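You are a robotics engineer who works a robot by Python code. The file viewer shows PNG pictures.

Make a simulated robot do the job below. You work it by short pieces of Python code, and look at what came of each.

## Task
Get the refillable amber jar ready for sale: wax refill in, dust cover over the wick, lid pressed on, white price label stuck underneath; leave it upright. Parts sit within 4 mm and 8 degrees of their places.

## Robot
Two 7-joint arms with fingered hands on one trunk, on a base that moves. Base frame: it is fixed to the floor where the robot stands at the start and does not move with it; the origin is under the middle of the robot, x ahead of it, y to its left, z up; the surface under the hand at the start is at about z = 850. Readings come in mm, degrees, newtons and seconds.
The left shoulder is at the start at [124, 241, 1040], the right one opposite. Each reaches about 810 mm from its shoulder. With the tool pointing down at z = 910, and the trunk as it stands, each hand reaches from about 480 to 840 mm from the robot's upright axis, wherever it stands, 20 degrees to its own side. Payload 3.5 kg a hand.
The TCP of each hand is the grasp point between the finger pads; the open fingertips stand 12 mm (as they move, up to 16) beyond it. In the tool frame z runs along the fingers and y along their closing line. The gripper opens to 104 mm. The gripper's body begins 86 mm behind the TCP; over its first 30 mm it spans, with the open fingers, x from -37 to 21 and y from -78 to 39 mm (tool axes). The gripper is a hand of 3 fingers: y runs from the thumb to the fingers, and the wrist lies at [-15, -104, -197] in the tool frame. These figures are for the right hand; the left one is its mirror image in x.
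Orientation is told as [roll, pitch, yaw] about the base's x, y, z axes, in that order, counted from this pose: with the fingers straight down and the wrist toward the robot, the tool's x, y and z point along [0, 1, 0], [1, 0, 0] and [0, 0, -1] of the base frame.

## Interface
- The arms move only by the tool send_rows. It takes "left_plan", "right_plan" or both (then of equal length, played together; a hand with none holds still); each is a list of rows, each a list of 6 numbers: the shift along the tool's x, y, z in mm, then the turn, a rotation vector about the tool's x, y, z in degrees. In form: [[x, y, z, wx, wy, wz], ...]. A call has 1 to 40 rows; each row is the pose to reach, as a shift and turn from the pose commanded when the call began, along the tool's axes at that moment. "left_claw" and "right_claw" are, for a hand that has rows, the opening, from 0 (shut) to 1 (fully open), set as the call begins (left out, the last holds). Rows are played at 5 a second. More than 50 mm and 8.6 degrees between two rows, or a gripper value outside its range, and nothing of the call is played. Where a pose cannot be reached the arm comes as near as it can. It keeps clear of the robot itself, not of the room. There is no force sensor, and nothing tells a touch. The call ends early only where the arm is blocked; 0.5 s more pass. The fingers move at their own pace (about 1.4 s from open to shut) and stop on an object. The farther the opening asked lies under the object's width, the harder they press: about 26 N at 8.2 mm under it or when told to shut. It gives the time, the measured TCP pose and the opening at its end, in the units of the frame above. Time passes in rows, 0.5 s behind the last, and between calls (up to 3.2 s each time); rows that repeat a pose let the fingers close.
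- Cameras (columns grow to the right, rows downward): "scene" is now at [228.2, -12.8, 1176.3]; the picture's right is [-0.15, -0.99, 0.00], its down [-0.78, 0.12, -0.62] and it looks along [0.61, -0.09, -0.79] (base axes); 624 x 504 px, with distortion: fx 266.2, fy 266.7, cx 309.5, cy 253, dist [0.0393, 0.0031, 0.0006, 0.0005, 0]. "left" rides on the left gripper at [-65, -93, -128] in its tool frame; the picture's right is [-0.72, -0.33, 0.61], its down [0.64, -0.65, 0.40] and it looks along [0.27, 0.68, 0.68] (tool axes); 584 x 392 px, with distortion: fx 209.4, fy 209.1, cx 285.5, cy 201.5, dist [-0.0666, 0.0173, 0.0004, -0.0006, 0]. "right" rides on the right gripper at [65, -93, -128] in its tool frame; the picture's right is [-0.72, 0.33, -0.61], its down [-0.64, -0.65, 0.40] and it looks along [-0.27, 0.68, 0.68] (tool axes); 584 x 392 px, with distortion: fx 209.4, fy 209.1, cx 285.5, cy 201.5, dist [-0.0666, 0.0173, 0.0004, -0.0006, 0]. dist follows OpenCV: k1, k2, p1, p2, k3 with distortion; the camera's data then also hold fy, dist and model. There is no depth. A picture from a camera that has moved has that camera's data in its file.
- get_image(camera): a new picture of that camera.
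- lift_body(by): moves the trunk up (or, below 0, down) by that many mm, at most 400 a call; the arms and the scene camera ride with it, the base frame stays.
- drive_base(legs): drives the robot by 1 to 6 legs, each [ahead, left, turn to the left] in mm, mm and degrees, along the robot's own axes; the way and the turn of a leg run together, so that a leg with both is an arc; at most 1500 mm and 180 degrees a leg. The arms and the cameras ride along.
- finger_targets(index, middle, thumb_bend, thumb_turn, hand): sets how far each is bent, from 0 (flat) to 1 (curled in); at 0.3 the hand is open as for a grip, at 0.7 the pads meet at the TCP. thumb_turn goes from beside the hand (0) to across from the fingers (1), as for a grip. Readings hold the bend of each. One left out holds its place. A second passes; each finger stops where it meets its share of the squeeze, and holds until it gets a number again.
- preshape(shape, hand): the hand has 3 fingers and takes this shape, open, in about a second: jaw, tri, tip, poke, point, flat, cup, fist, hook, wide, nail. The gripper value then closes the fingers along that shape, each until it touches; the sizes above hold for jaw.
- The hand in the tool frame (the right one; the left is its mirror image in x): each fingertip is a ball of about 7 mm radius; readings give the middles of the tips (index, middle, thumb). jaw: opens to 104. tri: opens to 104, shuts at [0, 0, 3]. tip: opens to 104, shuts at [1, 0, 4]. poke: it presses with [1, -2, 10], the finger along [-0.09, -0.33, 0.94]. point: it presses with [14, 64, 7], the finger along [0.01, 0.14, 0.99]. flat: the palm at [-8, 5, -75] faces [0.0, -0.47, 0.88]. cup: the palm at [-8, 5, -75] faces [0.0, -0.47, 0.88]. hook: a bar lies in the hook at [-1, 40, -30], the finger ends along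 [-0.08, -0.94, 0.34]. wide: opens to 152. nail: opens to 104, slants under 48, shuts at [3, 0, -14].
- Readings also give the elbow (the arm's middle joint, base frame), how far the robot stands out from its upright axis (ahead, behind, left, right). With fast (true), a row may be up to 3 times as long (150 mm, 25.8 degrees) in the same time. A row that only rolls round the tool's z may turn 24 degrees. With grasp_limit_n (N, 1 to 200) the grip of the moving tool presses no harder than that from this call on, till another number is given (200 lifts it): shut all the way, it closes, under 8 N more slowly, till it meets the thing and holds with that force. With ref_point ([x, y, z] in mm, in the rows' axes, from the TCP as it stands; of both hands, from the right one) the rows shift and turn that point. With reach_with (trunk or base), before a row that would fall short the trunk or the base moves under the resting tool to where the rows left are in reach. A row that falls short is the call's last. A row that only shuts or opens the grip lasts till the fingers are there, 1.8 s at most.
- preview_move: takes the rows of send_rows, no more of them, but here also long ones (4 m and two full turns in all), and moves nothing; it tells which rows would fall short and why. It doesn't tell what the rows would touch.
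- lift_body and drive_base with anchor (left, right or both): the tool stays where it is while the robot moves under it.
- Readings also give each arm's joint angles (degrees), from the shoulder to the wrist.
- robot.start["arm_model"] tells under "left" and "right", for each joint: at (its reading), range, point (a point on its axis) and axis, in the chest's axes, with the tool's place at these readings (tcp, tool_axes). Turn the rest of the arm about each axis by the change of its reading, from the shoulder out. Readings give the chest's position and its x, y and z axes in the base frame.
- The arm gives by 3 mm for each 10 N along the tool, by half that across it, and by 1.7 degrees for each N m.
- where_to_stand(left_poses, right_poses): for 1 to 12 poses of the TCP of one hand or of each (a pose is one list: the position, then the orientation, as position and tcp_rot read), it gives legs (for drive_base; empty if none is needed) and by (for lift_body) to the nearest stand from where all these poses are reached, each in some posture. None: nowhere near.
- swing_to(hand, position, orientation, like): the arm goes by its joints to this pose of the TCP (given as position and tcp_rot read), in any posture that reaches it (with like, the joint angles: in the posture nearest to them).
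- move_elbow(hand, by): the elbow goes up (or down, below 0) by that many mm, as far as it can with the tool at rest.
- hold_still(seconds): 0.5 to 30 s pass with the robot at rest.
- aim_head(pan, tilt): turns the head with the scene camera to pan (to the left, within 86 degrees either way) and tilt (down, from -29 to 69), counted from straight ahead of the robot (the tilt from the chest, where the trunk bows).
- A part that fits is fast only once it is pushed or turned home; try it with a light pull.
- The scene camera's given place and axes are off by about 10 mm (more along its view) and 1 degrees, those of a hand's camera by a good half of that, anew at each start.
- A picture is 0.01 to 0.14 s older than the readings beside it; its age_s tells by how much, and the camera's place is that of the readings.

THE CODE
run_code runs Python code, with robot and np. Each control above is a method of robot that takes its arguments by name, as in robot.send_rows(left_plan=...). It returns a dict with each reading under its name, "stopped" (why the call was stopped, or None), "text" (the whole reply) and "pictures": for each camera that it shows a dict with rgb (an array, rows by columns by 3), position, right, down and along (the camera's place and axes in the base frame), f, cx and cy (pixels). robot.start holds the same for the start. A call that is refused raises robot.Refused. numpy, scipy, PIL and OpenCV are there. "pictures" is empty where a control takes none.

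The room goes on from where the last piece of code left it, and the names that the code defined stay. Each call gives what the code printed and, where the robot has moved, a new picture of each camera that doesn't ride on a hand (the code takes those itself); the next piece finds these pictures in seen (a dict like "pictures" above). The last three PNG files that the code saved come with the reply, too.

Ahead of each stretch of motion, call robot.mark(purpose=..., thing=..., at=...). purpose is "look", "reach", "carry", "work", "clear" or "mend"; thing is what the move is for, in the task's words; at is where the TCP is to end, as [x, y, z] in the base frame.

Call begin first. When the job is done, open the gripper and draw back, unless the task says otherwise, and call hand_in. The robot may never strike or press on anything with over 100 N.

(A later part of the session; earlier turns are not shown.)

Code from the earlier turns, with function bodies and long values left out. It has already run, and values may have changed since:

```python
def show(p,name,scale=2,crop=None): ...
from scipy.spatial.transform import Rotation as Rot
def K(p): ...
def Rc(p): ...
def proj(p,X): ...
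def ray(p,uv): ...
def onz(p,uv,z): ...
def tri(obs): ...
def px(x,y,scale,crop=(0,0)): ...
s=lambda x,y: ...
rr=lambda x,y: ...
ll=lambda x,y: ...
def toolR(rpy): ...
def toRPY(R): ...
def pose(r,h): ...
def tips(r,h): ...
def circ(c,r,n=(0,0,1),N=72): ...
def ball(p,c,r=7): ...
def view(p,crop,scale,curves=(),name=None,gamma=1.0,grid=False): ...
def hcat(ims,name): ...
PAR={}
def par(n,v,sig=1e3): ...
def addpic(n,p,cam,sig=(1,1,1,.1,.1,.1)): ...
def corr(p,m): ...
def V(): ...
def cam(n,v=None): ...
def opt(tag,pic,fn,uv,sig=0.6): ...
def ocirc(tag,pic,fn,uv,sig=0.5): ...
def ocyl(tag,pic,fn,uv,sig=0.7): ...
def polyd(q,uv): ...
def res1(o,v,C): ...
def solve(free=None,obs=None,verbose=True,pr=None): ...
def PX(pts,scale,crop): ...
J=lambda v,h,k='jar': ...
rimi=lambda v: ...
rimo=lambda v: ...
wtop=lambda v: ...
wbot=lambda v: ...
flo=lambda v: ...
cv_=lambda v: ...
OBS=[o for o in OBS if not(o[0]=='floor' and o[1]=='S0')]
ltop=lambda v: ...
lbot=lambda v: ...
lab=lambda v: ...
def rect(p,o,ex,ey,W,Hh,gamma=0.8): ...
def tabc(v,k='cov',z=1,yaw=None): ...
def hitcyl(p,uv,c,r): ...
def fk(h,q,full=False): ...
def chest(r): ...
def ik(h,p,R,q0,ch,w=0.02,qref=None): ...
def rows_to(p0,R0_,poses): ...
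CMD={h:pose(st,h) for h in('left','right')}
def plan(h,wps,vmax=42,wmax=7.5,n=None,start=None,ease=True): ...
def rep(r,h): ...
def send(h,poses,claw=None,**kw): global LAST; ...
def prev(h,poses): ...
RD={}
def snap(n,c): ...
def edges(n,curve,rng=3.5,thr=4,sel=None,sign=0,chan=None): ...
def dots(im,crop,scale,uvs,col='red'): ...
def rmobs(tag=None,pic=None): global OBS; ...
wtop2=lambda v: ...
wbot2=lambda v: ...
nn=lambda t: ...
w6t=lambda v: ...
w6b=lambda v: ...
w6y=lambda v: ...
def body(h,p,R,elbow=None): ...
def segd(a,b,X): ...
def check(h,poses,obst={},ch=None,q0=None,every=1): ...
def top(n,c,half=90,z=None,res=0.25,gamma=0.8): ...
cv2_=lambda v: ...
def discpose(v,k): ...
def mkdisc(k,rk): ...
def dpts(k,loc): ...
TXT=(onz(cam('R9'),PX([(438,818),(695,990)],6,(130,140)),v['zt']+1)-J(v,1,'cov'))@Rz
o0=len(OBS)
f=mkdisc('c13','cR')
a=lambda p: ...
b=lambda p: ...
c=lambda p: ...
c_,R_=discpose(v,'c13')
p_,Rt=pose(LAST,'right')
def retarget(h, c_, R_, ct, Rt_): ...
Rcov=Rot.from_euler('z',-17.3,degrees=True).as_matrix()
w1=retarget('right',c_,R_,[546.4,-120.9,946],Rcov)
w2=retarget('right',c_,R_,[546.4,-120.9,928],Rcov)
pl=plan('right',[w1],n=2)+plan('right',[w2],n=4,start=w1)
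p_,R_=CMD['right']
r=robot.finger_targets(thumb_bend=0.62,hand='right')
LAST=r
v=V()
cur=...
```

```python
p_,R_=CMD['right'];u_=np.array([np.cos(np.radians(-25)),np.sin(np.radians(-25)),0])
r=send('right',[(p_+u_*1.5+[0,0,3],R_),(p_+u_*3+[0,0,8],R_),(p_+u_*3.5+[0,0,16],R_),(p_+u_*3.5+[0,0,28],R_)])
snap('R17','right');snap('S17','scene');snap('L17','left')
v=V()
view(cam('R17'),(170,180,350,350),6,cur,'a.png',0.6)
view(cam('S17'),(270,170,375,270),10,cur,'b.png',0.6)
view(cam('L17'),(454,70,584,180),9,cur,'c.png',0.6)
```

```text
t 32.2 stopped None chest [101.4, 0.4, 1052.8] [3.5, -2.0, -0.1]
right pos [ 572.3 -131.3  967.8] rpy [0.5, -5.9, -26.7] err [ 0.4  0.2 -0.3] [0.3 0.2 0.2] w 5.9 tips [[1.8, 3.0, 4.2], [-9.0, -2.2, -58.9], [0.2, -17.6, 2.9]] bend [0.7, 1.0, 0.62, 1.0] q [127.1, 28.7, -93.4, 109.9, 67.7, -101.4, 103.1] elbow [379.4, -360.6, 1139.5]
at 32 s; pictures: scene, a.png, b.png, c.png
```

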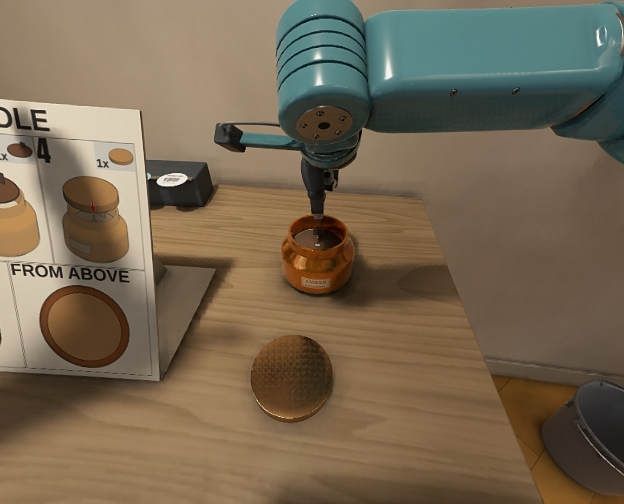

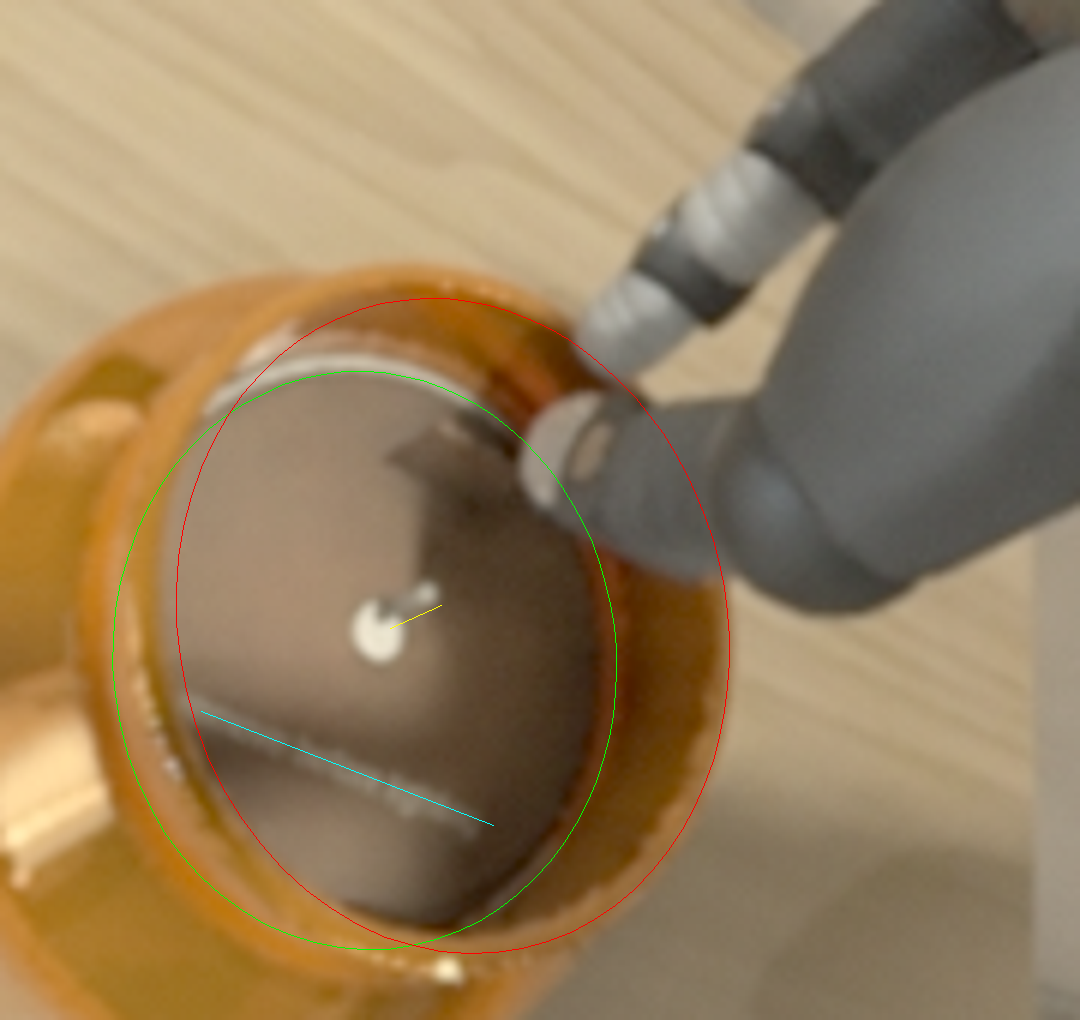

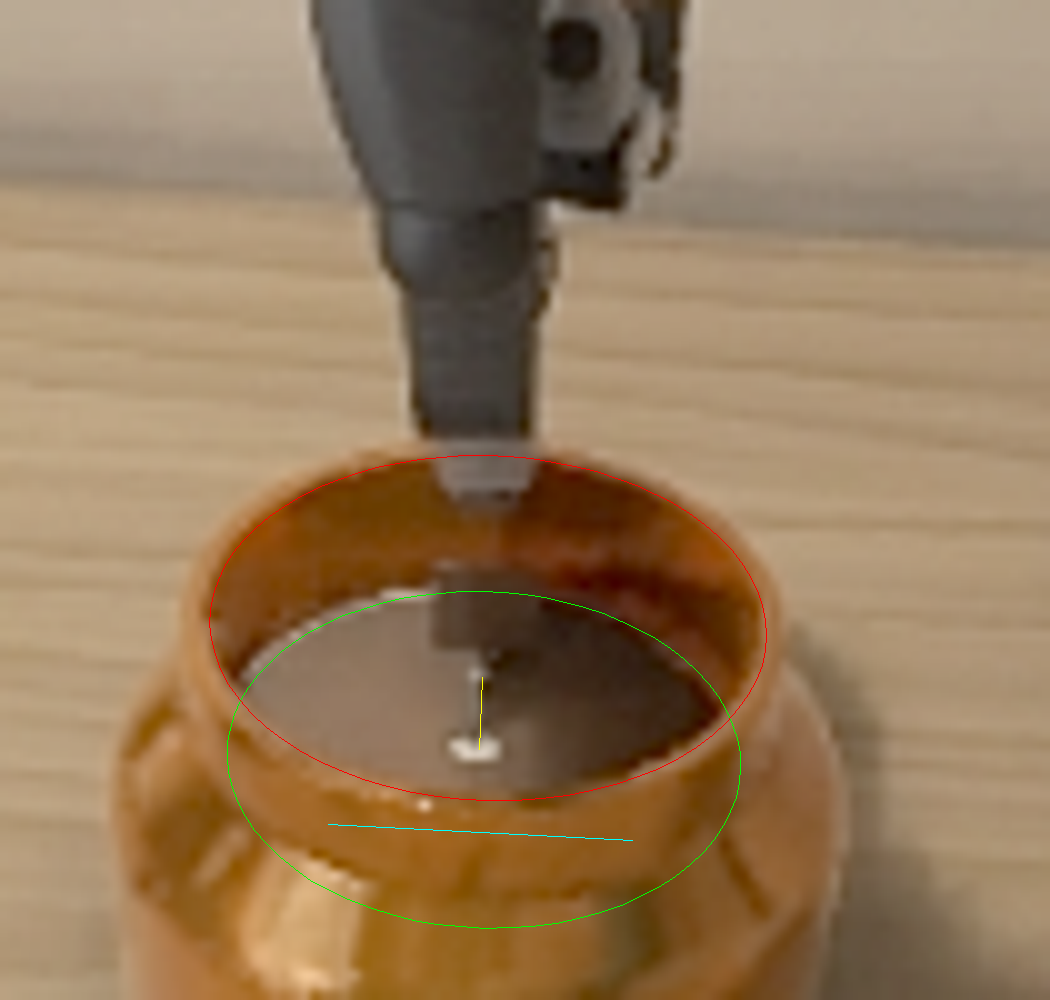

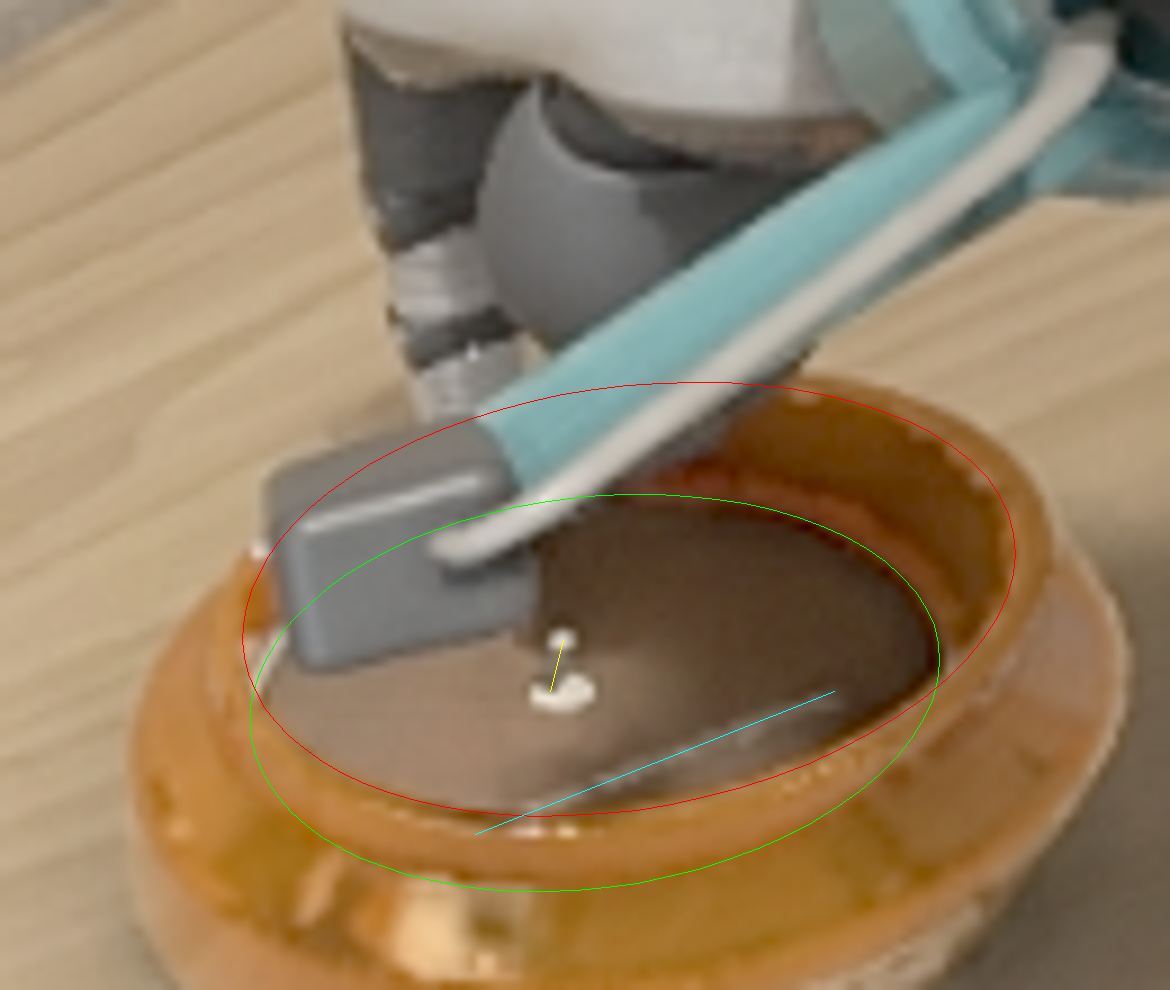

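```python
o0=len(OBS);par('c17',[546.4,-120.9,912.5,0,0,-17.3]);PAR['c17'][2]=np.array([50,50,10,10,10,30.]);f=mkdisc('c17','cR')
a=lambda p:PX(p,6,(170,180));b=lambda p:PX(p,10,(270,170));c=lambda p:PX(p,9,(454,70))
ocirc('c17','R17',f,a([(220,415),(290,377),(360,368),(440,400),(590,580),(600,680),(570,790),(510,875)]),.7)
opt('c17','R17',dpts('c17',[[0,0,0]]),a([(378,630)]),.5);opt('c17','R17',dpts('c17',TXT),a([(192,700),(478,828)]),1)
ocirc('c17','S17',f,b([(245,685),(300,635),(400,602),(600,615),(690,670)]),.6);opt('c17','S17',dpts('c17',[[0,0,0]]),b([(475,746)]),.5)
opt('c17','L17',dpts('c17',[[0,0,0]]),c([(562,692)]),.5);ocirc('c17','L17',f,c([(720,502),(850,540),(935,640),(262,700)]),.7)
ocirc('rimi','R17',rimi,a([(160,600),(175,480),(215,395),(185,740),(250,845),(340,910),(460,930),(600,890),(700,770)]),.8)
ocirc('rimi','S17',rimi,b([(205,620),(260,525),(380,465),(600,475),(720,540),(762,640),(700,750),(520,802),(350,778)]),.6)
ocirc('rimi','L17',rimi,c([(850,392),(980,460),(1022,550),(960,680),(780,775),(560,815),(380,785),(270,710)]),.6)
solve(free=['c17','e_R17','e_S17','e_L17'],obs=OBS[o0:]);v=V();print('off',v['c17'][:3]-J(v,0))
jarP=np.vstack([circ(J(v,z),r_,N=24) for z,r_ in((10,60),(35,60),(58,60),(75,50),(92,50),(92,25))])
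Rl=toolR([0,0,65])
plL=plan('right',[([545,-125,1000],toolR([0,-3,-12])),([450,-85,985],toolR([0,0,35])),([377,-43,915],Rl)],vmax=40,wmax=8)
check('right',plL+[(np.array([377,-43,862.]),Rl)],{'jar':jarP});prev('right',plL+[(np.array([377,-43,862.]),Rl)])
```

```text
e_R17 [ 2.23  0.71 -0.91 -0.01  0.03  0.  ] +- [0.5 0.5 0.7 0.1 0.1 0.1]
e_S17 [ 0.33 -0.05  0.1  -0.01  0.02  0.  ] +- [0.7 0.6 1.  0.1 0.1 0.1]
e_L17 [-0.15  0.03  0.34 -0.01 -0.02  0.  ] +- [0.9 0.7 0.8 0.1 0.1 0.1]
c17 [ 5.4582e+02 -1.2057e+02  9.1237e+02  1.0200e+00  3.2000e-01 -1.8180e+01] +- [0.5 0.6 0.9 1.  1.2 1.2]
big res: []
off [-4.92839574e-01  5.96971215e-02  6.20002924e+01]
0 [ 566. -130.  978.] [  0.  -6. -24.] q [ 128.   30.  -92.  111.   69. -101.  100.] e 0.0 0.0 {'card': (78, 'cam'), 'jar': (84, 'palm'), 'table': (176, 'palm'), 'wall': (226, 'palm')}
1 [ 555. -128.  994.] [  0.  -4. -17.] q [129.  32. -90. 113.  72. -99.  94.] e 0.0 0.0 {'card': (98, 'cam'), 'jar': (101, 'palm'), 'table': (192, 'palm'), 'wall': (234, 'palm')}
2 [ 541. -124. 1000.] [ -0.  -3. -10.] q [130.  35. -88. 115.  74. -96.  88.] e 0.0 0.0 {'card': (120, 'cam'), 'jar': (107, 'palm'), 'table': (198, 'palm'), 'wall': (246, 'palm')}
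3 [ 527. -119.  999.] [-0. -2. -2.] q [129.  37. -86. 119.  75. -93.  83.] e 0.0 0.0 {'card': (142, 'cam'), 'jar': (106, 'palm'), 'table': (197, 'palm'), 'wall': (259, 'palm')}
4 [ 512. -114.  998.] [-0. -2.  5.] q [129.  39. -85. 122.  77. -89.  77.] e 0.0 0.0 {'card': (155, 'palm'), 'jar': (105, 'palm'), 'table': (196, 'palm'), 'wall': (273, 'palm')}
5 [ 498. -107.  996.] [-0. -1. 13.] q [128.  41. -83. 124.  79. -86.  72.] e 0.0 0.0 {'card': (151, 'palm'), 'jar': (103, 'palm'), 'table': (194, 'palm'), 'wall': (288, 'palm')}
6 [ 482. -100.  993.] [-0. -1. 20.] q [127.  42. -82. 126.  81. -83.  66.] e 0.0 0.0 {'card': (147, 'palm'), 'jar': (100, 'palm'), 'table': (191, 'palm'), 'wall': (303, 'palm')}
7 [466. -93. 989.] [-0. -0. 27.] q [126.  43. -80. 128.  83. -80.  61.] e 0.0 0.0 {'card': (143, 'palm'), 'jar': (98, 'palm'), 'table': (187, 'palm'), 'wall': (312, 'fore')}
8 [450. -85. 985.] [-0. -0. 35.] q [125.  44. -79. 130.  85. -77.  55.] e 0.0 0.0 {'card': (139, 'palm'), 'jar': (99, 'palm'), 'table': (183, 'palm'), 'wall': (311, 'fore')}
9 [433. -76. 976.] [ 0.  0. 42.] q [123.  45. -78. 132.  87. -74.  50.] e 0.0 0.0 {'card': (136, 'palm'), 'jar': (98, 'palm'), 'table': (174, 'palm'), 'wall': (310, 'fore')}
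10 [415. -66. 959.] [ 0.  0. 50.] q [120.  44. -78. 135.  86. -71.  46.] e 0.0 0.0 {'card': (133, 'palm'), 'jar': (96, 'palm'), 'table': (157, 'palm'), 'wall': (307, 'fore')}
11 [396. -55. 938.] [ 0.  0. 57.] q [117.  44. -79. 138.  85. -67.  42.] e 0.0 0.0 {'card': (129, 'palm'), 'jar': (97, 'palm'), 'table': (136, 'palm'), 'wall': (303, 'fore')}
12 [383. -47. 922.] [ 0.  0. 63.] q [115.  43. -81. 139.  83. -65.  39.] e 0.0 0.0 {'card': (126, 'palm'), 'jar': (102, 'palm'), 'table': (120, 'palm'), 'wall': (300, 'fore')}
13 [377. -43. 915.] [ 0.  0. 65.] q [114.  42. -81. 140.  82. -64.  38.] e 0.0 0.0 {'card': (125, 'palm'), 'jar': (105, 'palm'), 'table': (113, 'palm'), 'wall': (298, 'fore')}
14 [377. -43. 862.] [ 0.  0. 65.] q [106.  43. -87. 142.  70. -62.  39.] e 0.0 0.0 {'card': (119, 'palm'), 'jar': (89, 'palm'), 'table': (60, 'palm'), 'wall': (296, 'fore')}
every row is in reach
right fingertips at the last pose, as now bent (base frame): [[377.0, -39.0, 859.0], [384.0, -48.0, 922.0], [369.0, -59.0, 860.0]]
at 32 s; pictures: scene
```

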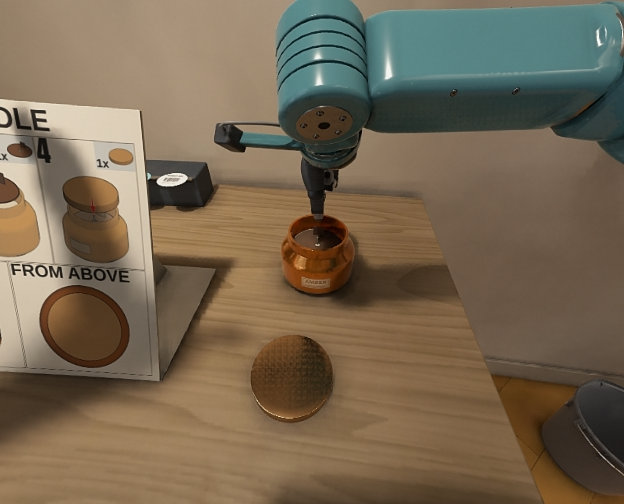

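```python
Rl=toolR([0,0,70])
plL=plan('right',[([545,-125,1000],toolR([0,-3,-12])),([450,-85,985],toolR([0,0,37])),([376,-42.5,905],Rl)],vmax=40,wmax=8)
robot.mark(purpose="reach",thing="lid",at=[376,-42,863])
r=robot.preshape(shape='wide',hand='right');rep(r,'right')
r=send('right',plL,claw=0.83,grasp_limit_n=200)
snap('R18','right');snap('S18','scene');snap('L18','left')
v=V();t9=tips(r,'right');print(t9.round(1));cur=[circ(*ltop(v)),circ(*lbot(v))]
view(cam('R18'),(130,160,370,380),5,cur+[ball(cam('R18'),t) for t in t9],'a.png',0.7)
view(cam('S18'),(200,290,400,450),6,cur+[ball(cam('S18'),t) for t in t9],'b.png',0.7)
```

```text
right pos [ 572.2 -131.3  967.7] rpy [0.5, -5.9, -26.7] err [ 0.3  0.2 -0.4] [0.3 0.2 0.2] w 147.9 tips [[4.9, 79.3, -11.3], [-10.9, 75.9, -9.9], [-1.1, -82.1, -13.1]] bend [0.17, 0.2, 0.0, 1.0] q [127.1, 28.8, -93.4, 110.0, 67.6, -101.4, 103.1] elbow [383.3, -360.8, 1143.7]
t 36.4 stopped None chest [104.5, 0.2, 1045.7] [3.5, -2.0, -0.1]
right pos [376.4 -42.6 907.4] rpy [-0.1, 0.0, 70.2] err [ 0.4 -0.1  2.4] [-0.  -0.1  0.2] w 125.7 tips [[5.6, 69.2, -4.0], [-10.7, 69.2, -3.3], [0.2, -70.1, -3.6]] bend [0.25, 0.24, 0.0, 1.0] q [113.9, 42.5, -81.2, 139.0, 85.3, -62.4, 31.2] elbow [362.0, -425.7, 1073.1]
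[[ 394.6   24.4  911.4]
 [ 409.9   18.9  910.7]
 [ 352.5 -108.5  911. ]]
at 36 s; pictures: scene, a.png, b.png
```

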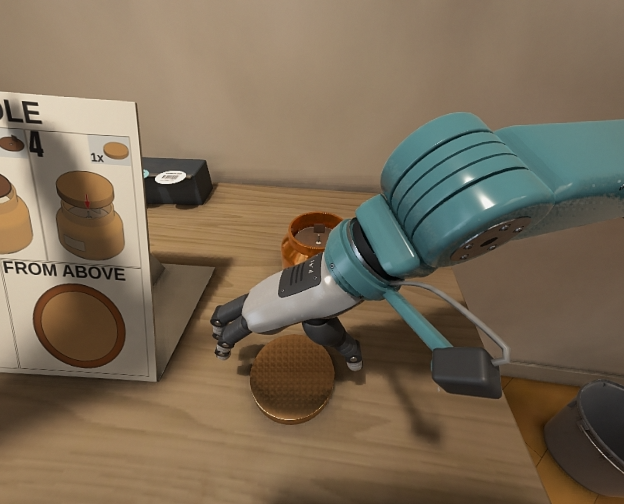

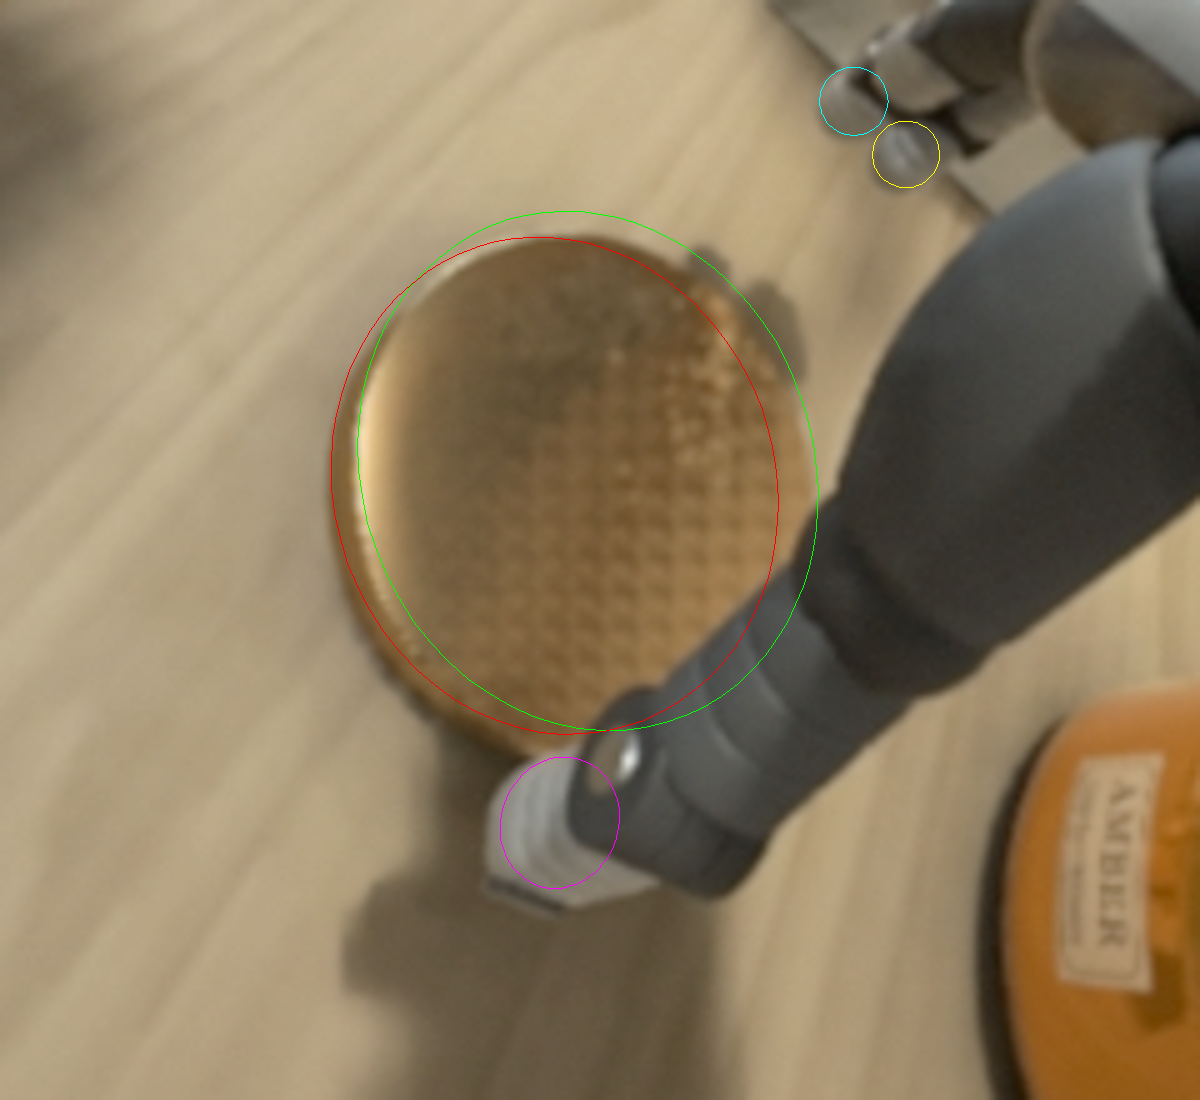

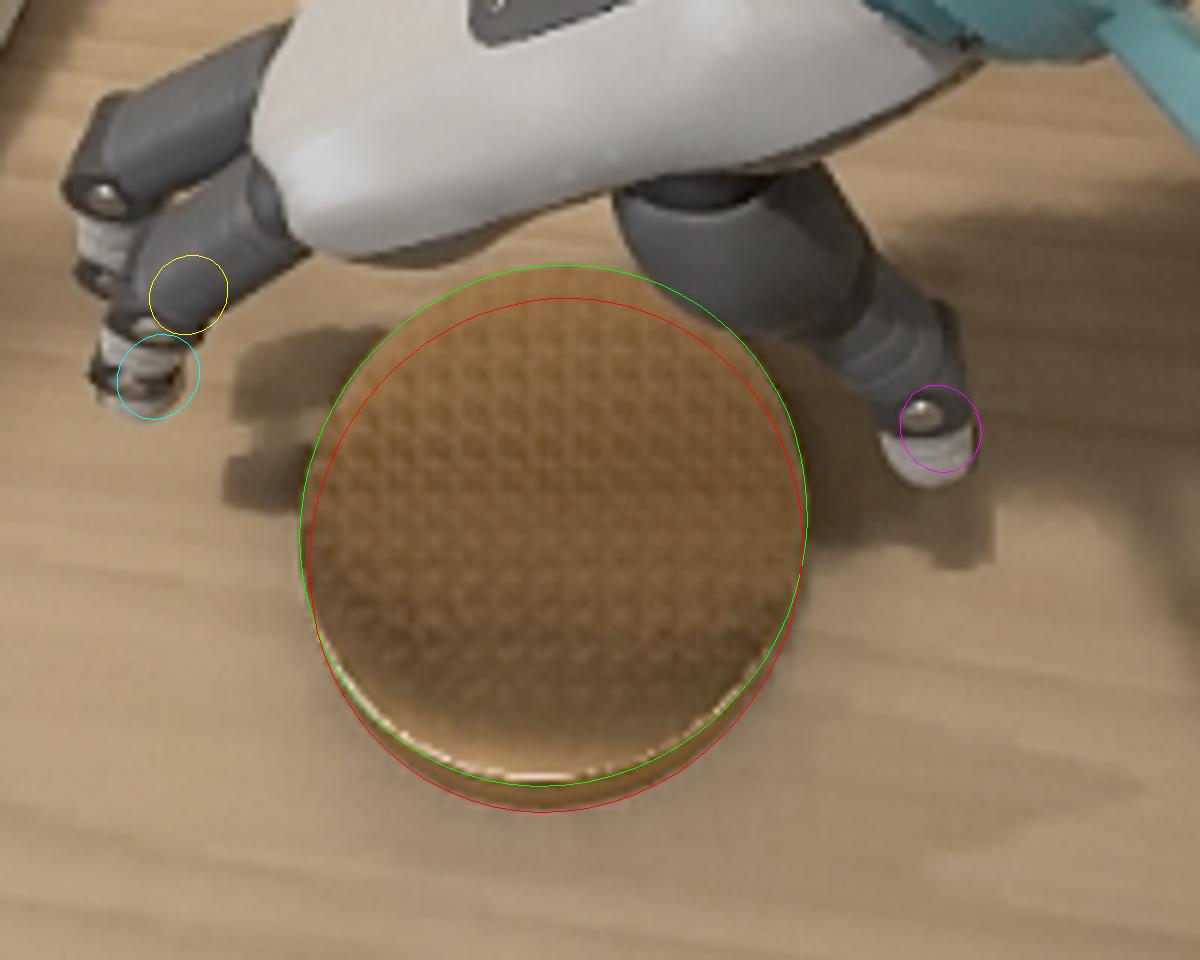

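```python
o0=len(OBS);a=lambda p:PX(p,5,(130,160));b=lambda p:PX(p,6,(200,290))
PAR['e_R18'][2]=np.array([3,3,3,.3,.3,.3])
ocirc('lidt','R18',ltop,a([(420,300),(480,252),(560,233),(650,255),(720,310),(790,410),(812,500),(356,450),(368,560),(420,660)]),.6)
ocirc('lidb','R18',lbot,a([(335,430),(328,500),(345,600),(400,690),(480,745)]),.6)
ocirc('lidt','S18',ltop,edges('S18',circ(*ltop(v),N=36),2,3,lambda q:q[1]<395 and not(q[0]>305 and q[1]<385),1,[0,0,1]),.5)
ocirc('lidb','S18',lbot,edges('S18',circ(*lbot(v),N=36),2,3,lambda q:q[1]>405,1,[0,0,1]),.5)
ocyl('body','R18',lambda v:(J(v,30),v['jRb']),a([(1130,690),(1190,682)]),1)
solve(free=['e_R18','e_S18','lid','lR','lH'],pr=['e_R18','e_S18','lid','lR','lH'])
# camera-in-tool (true) from the earlier pictures
def camtool(n,h='right'):
    t,R=pose(RD[n],h);q=cam(n);return (q['position']-t)@R,Rc(q)@R
ct=[camtool(n) for n in ['R1','R2','R6','R9','R13','R17']]
for x in ct: print(x[0].round(1))
CTp=np.mean([x[0] for x in ct],0);CTR=Rot.from_matrix([x[1] for x in ct]).mean().as_matrix()
def truetool(n):
    q=cam(n);R=Rc(q).T@CTR;return q['position']-R@CTp,R
tp,tR=truetool('R18');print(CTp,tp,toRPY(tR),pose(RD['R18'],'right')[0])
v=V();cur=[circ(*ltop(v)),circ(*lbot(v))];t9=tp+np.array(LAST['right_fingertips'])@tR.T
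view(cam('R18'),(0,0,584,392),2.5,cur+[circ(J(v,12),60),circ(J(v,0),43),v['card_br'][None],v['cardfoot'][None]]+[ball(cam('R18'),t) for t in t9],'a.png',0.7)
view(cam('S18'),(200,290,400,450),6,cur+[ball(cam('S18'),t) for t in t9],'b.png',0.7)
```

```text
lid [377.47 -42.98] +- [0.2 0.2]
lR [49.94] +- [0.1]
lH [15.07] +- [0.6]
e_R18 [ 0.22 -4.34 -0.71  0.21  0.25  0.  ] +- [1.2 1.2 1.  0.3 0.3 0.3]
e_S18 [-0.03  0.06 -0.24 -0.01  0.   -0.  ] +- [0.6 0.6 0.8 0.1 0.1 0.1]
big res: [('rimi', 'L0', 0.69), ('rimi', 'L6', 0.76), ('lidt', 'S18', 0.74)]
[  61.8  -95.2 -133.8]
[  62.8  -96.1 -132.2]
[  61.7  -95.1 -132.2]
[  60.8  -96.2 -132.8]
[  62.4  -94.4 -131.7]
[  62.4  -96.2 -134.4]
[  61.99166775  -95.53985284 -132.87254004] [375.05868773 -39.61615889 909.44591388] [-0.09880231 -0.37579889 70.15021225] [376.4 -42.6 907.4]
at 36 s; pictures: a.png, b.png
```

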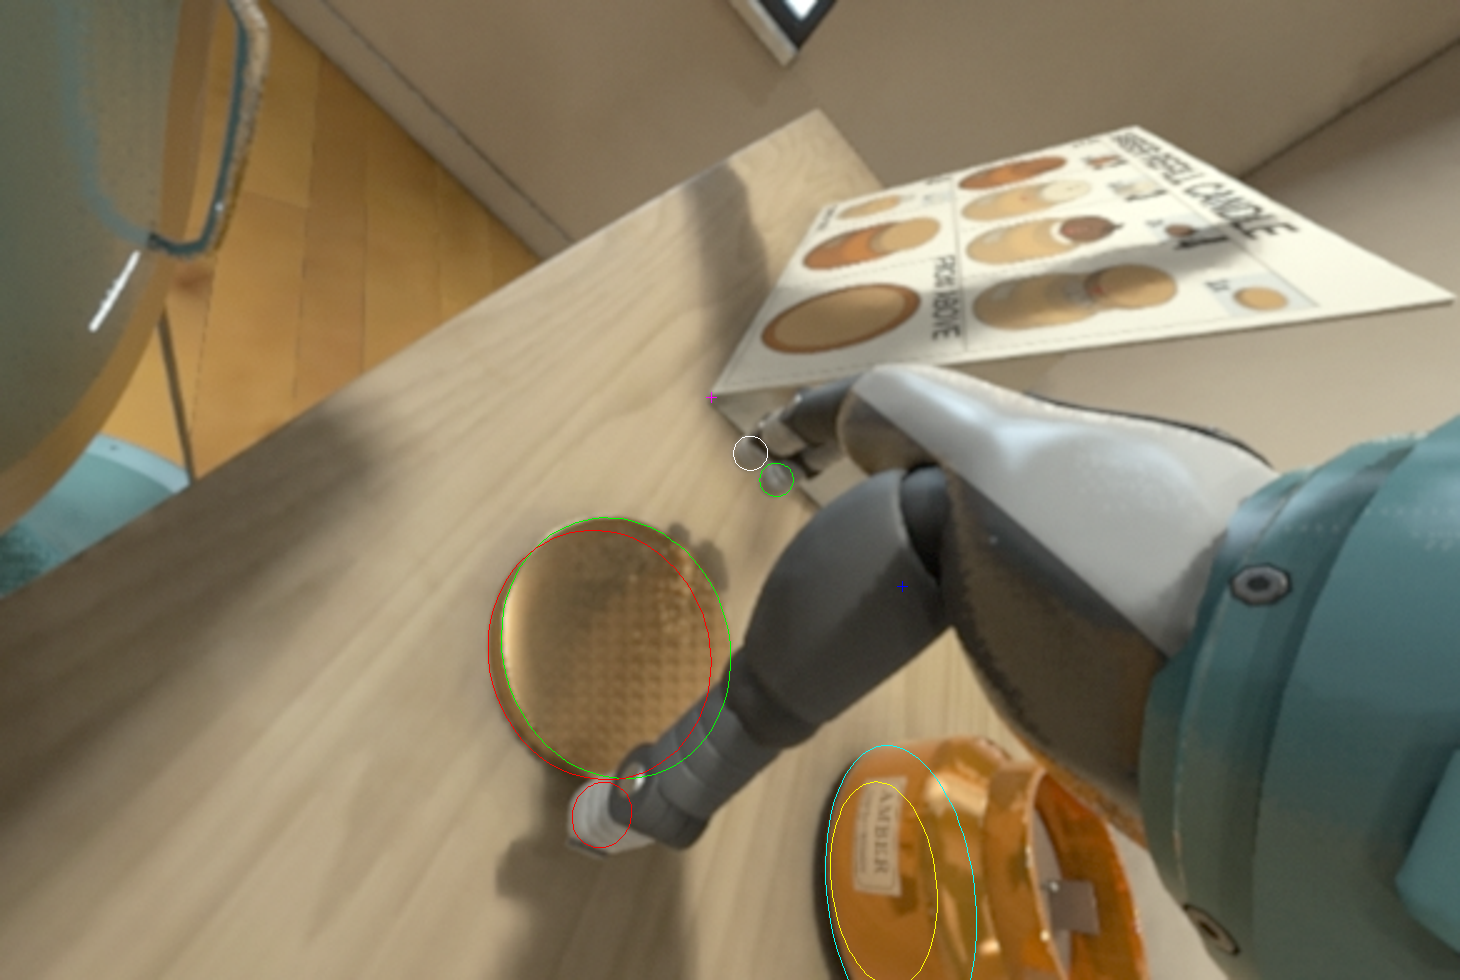

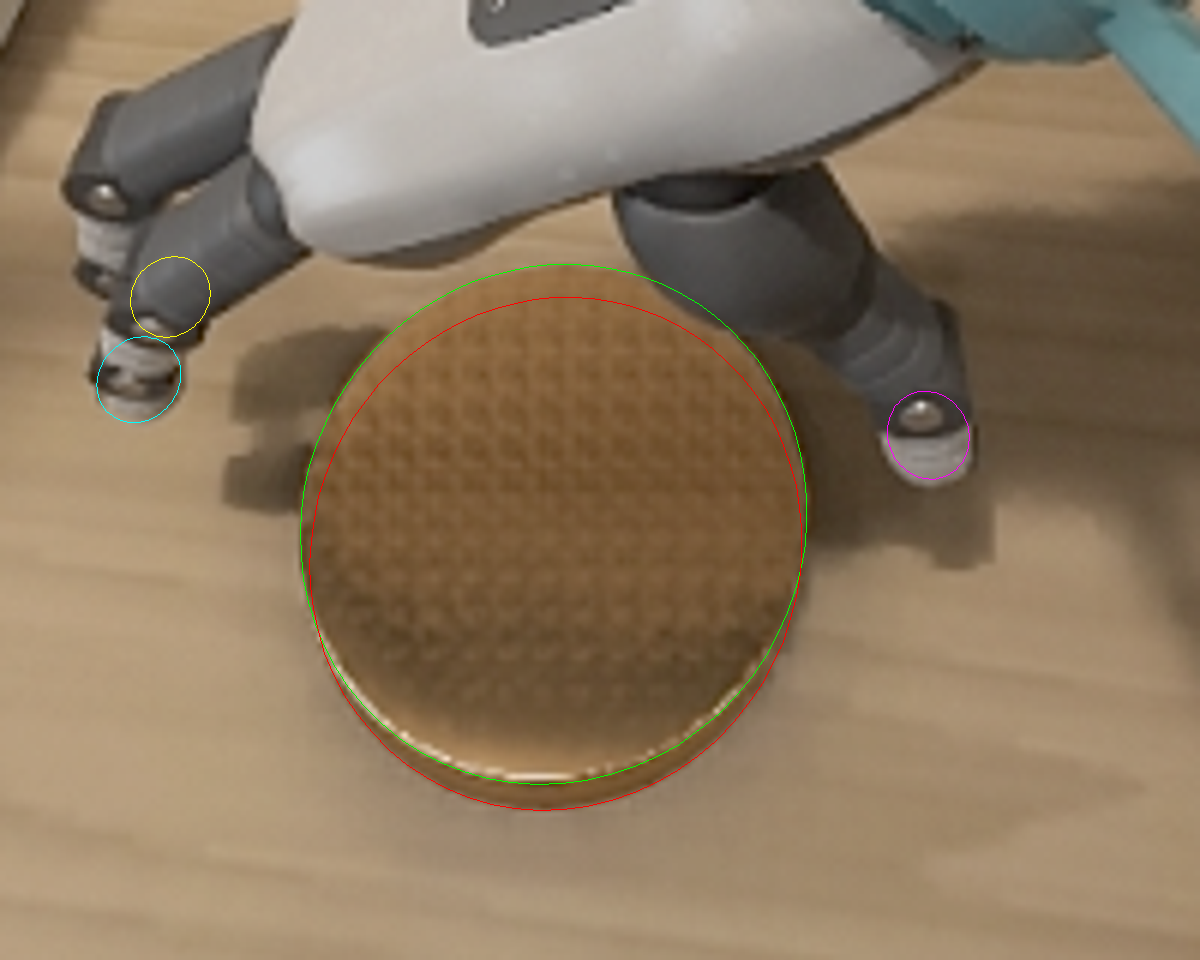

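```python
r=send('right',plan('right',[([377,-45.4,860],Rl)],vmax=20))
snap('R19','right');snap('S19','scene');PAR['e_R19'][0]=PAR['e_R18'][0].copy();PAR['e_R19'][1]=PAR['e_R18'][0].copy();PAR['e_R19'][2]=np.array([1.5,1.5,1.5,.15,.15,.15])
v=V();e=edges('R19',circ(*ltop(v),N=40),4,2,lambda q:q[1]<225 and q[0]<275,1,[0,0,1])
d=polyd(proj(cam('R19'),circ(*ltop(v))),e);print(d.round(1))
tp,tR=truetool('R19');print(tp);t9=tp+np.array(LAST['right_fingertips'])@tR.T;cur=[circ(*ltop(v)),circ(*lbot(v))]
view(cam('R19'),(130,140,370,360),5,cur+[ball(cam('R19'),t) for t in t9],'a.png',0.7)
view(cam('S19'),(200,290,400,450),6,cur+[ball(cam('S19'),t) for t in t9],'b.png',0.7)
```

```text
t 37.7 stopped None chest [104.5, 0.2, 1045.7] [3.5, -2.0, -0.1]
right pos [377.  -46.  861.2] rpy [0.0, 0.0, 70.1] err [ 0.  -0.6  1.2] [0.  0.  0.1] w 125.7 tips [[5.6, 69.2, -4.0], [-10.7, 69.2, -3.3], [0.2, -70.1, -3.6]] bend [0.25, 0.24, 0.0, 1.0] q [107.3, 43.6, -85.8, 140.7, 75.1, -60.1, 31.7] elbow [362.8, -428.2, 1042.2]
[ 1.8  2.   2.3  2.1  2.   1.8  1.5  0.5 -0.3]
[374.5343667  -41.9876572  862.97021558]
at 38 s; pictures: scene, a.png, b.png
```

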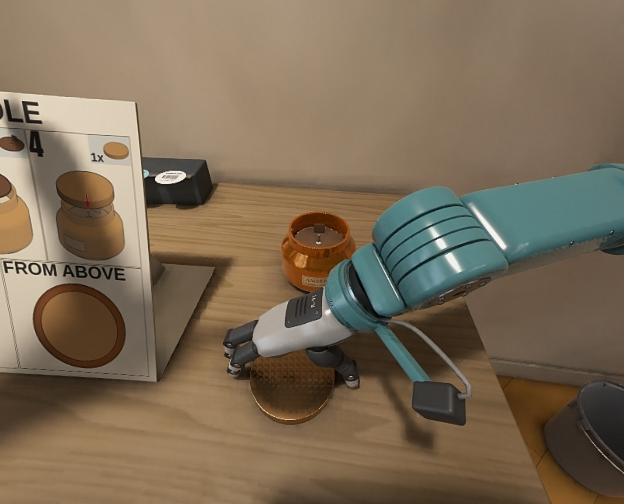

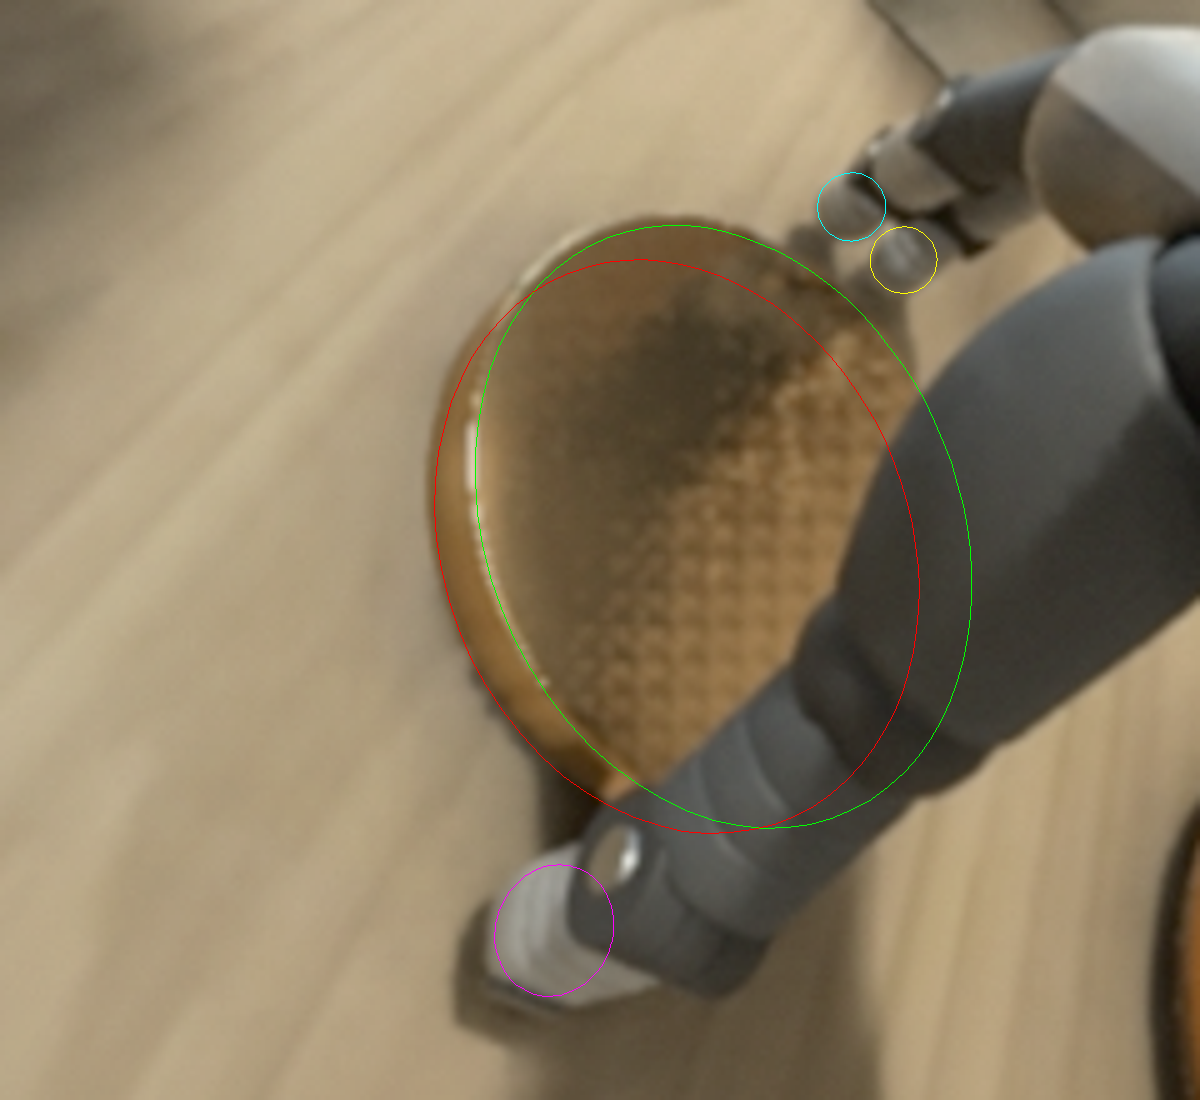

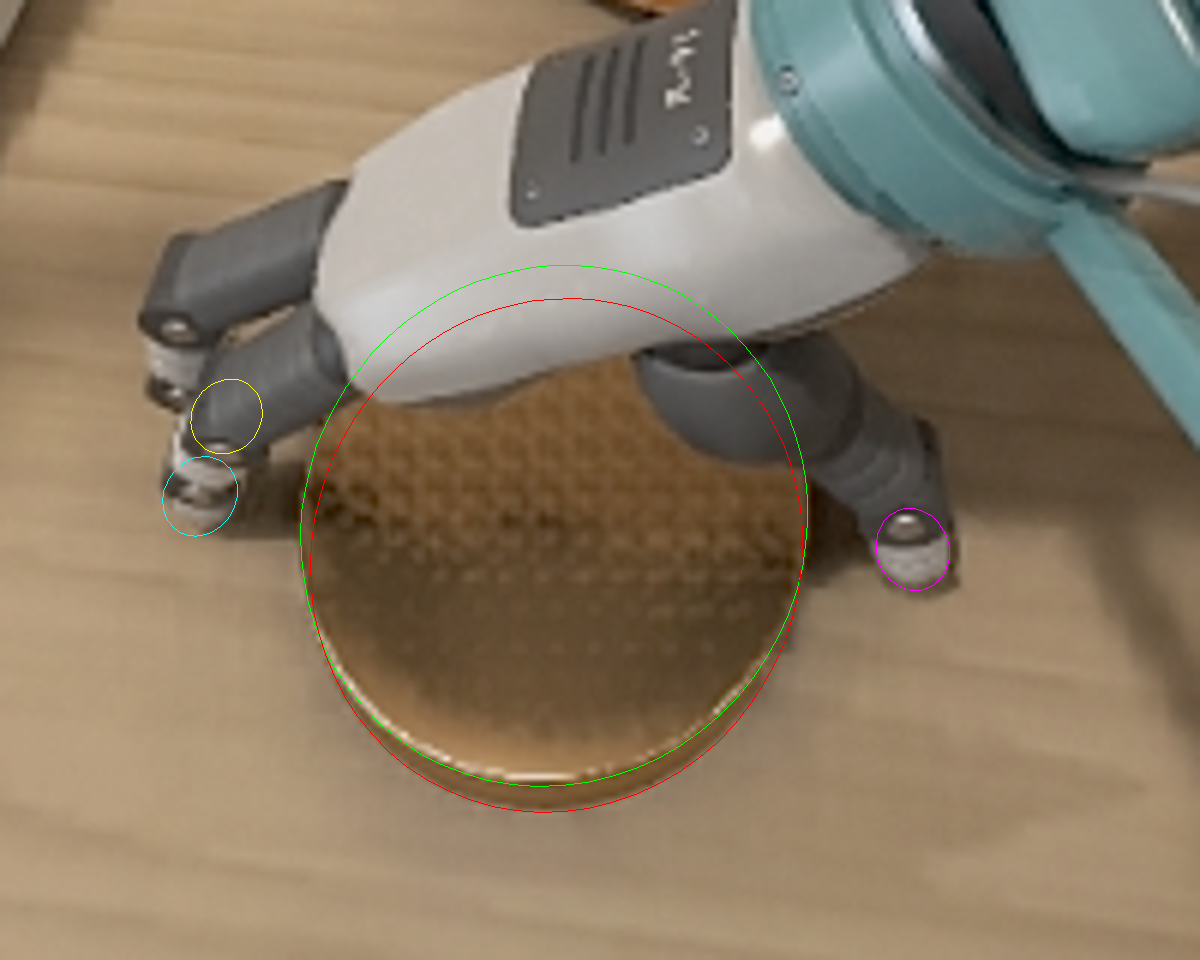

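```python
r=send('right',[CMD['right']],claw=0.56)
snap('R20','right');snap('S20','scene')
PAR['e_R20'][0]=PAR['e_R18'][0].copy()
tp,tR=truetool('R20');print(tp);t9=tp+np.array(LAST['right_fingertips'])@tR.T;print(t9.round(1))
view(cam('R20'),(130,140,370,360),5,cur+[ball(cam('R20'),t) for t in t9],'a.png',0.7)
view(cam('S20'),(200,290,400,450),6,cur+[ball(cam('S20'),t) for t in t9],'b.png',0.7)
```

```text
t 39.0 stopped None chest [104.3, 0.3, 1045.8] [3.5, -2.0, -0.1]
right pos [377.2 -44.4 862.7] rpy [-0.1, -0.1, 70.1] err [0.2 1.  2.7] [ 0.1 -0.1  0.1] w 95.1 tips [[5.2, 56.1, 3.3], [-11.1, 55.2, 3.6], [-0.2, -54.8, 3.3]] bend [0.33, 0.33, 0.3, 0.98] q [107.5, 43.6, -85.6, 140.7, 75.4, -60.1, 31.7] elbow [358.0, -428.4, 1044.4]
[375.17725182 -41.28947211 865.7358463 ]
[[389.5  13.2 862.9]
 [404.5   6.8 862.6]
 [356.7 -92.8 862. ]]
at 39 s; pictures: scene, a.png, b.png
```

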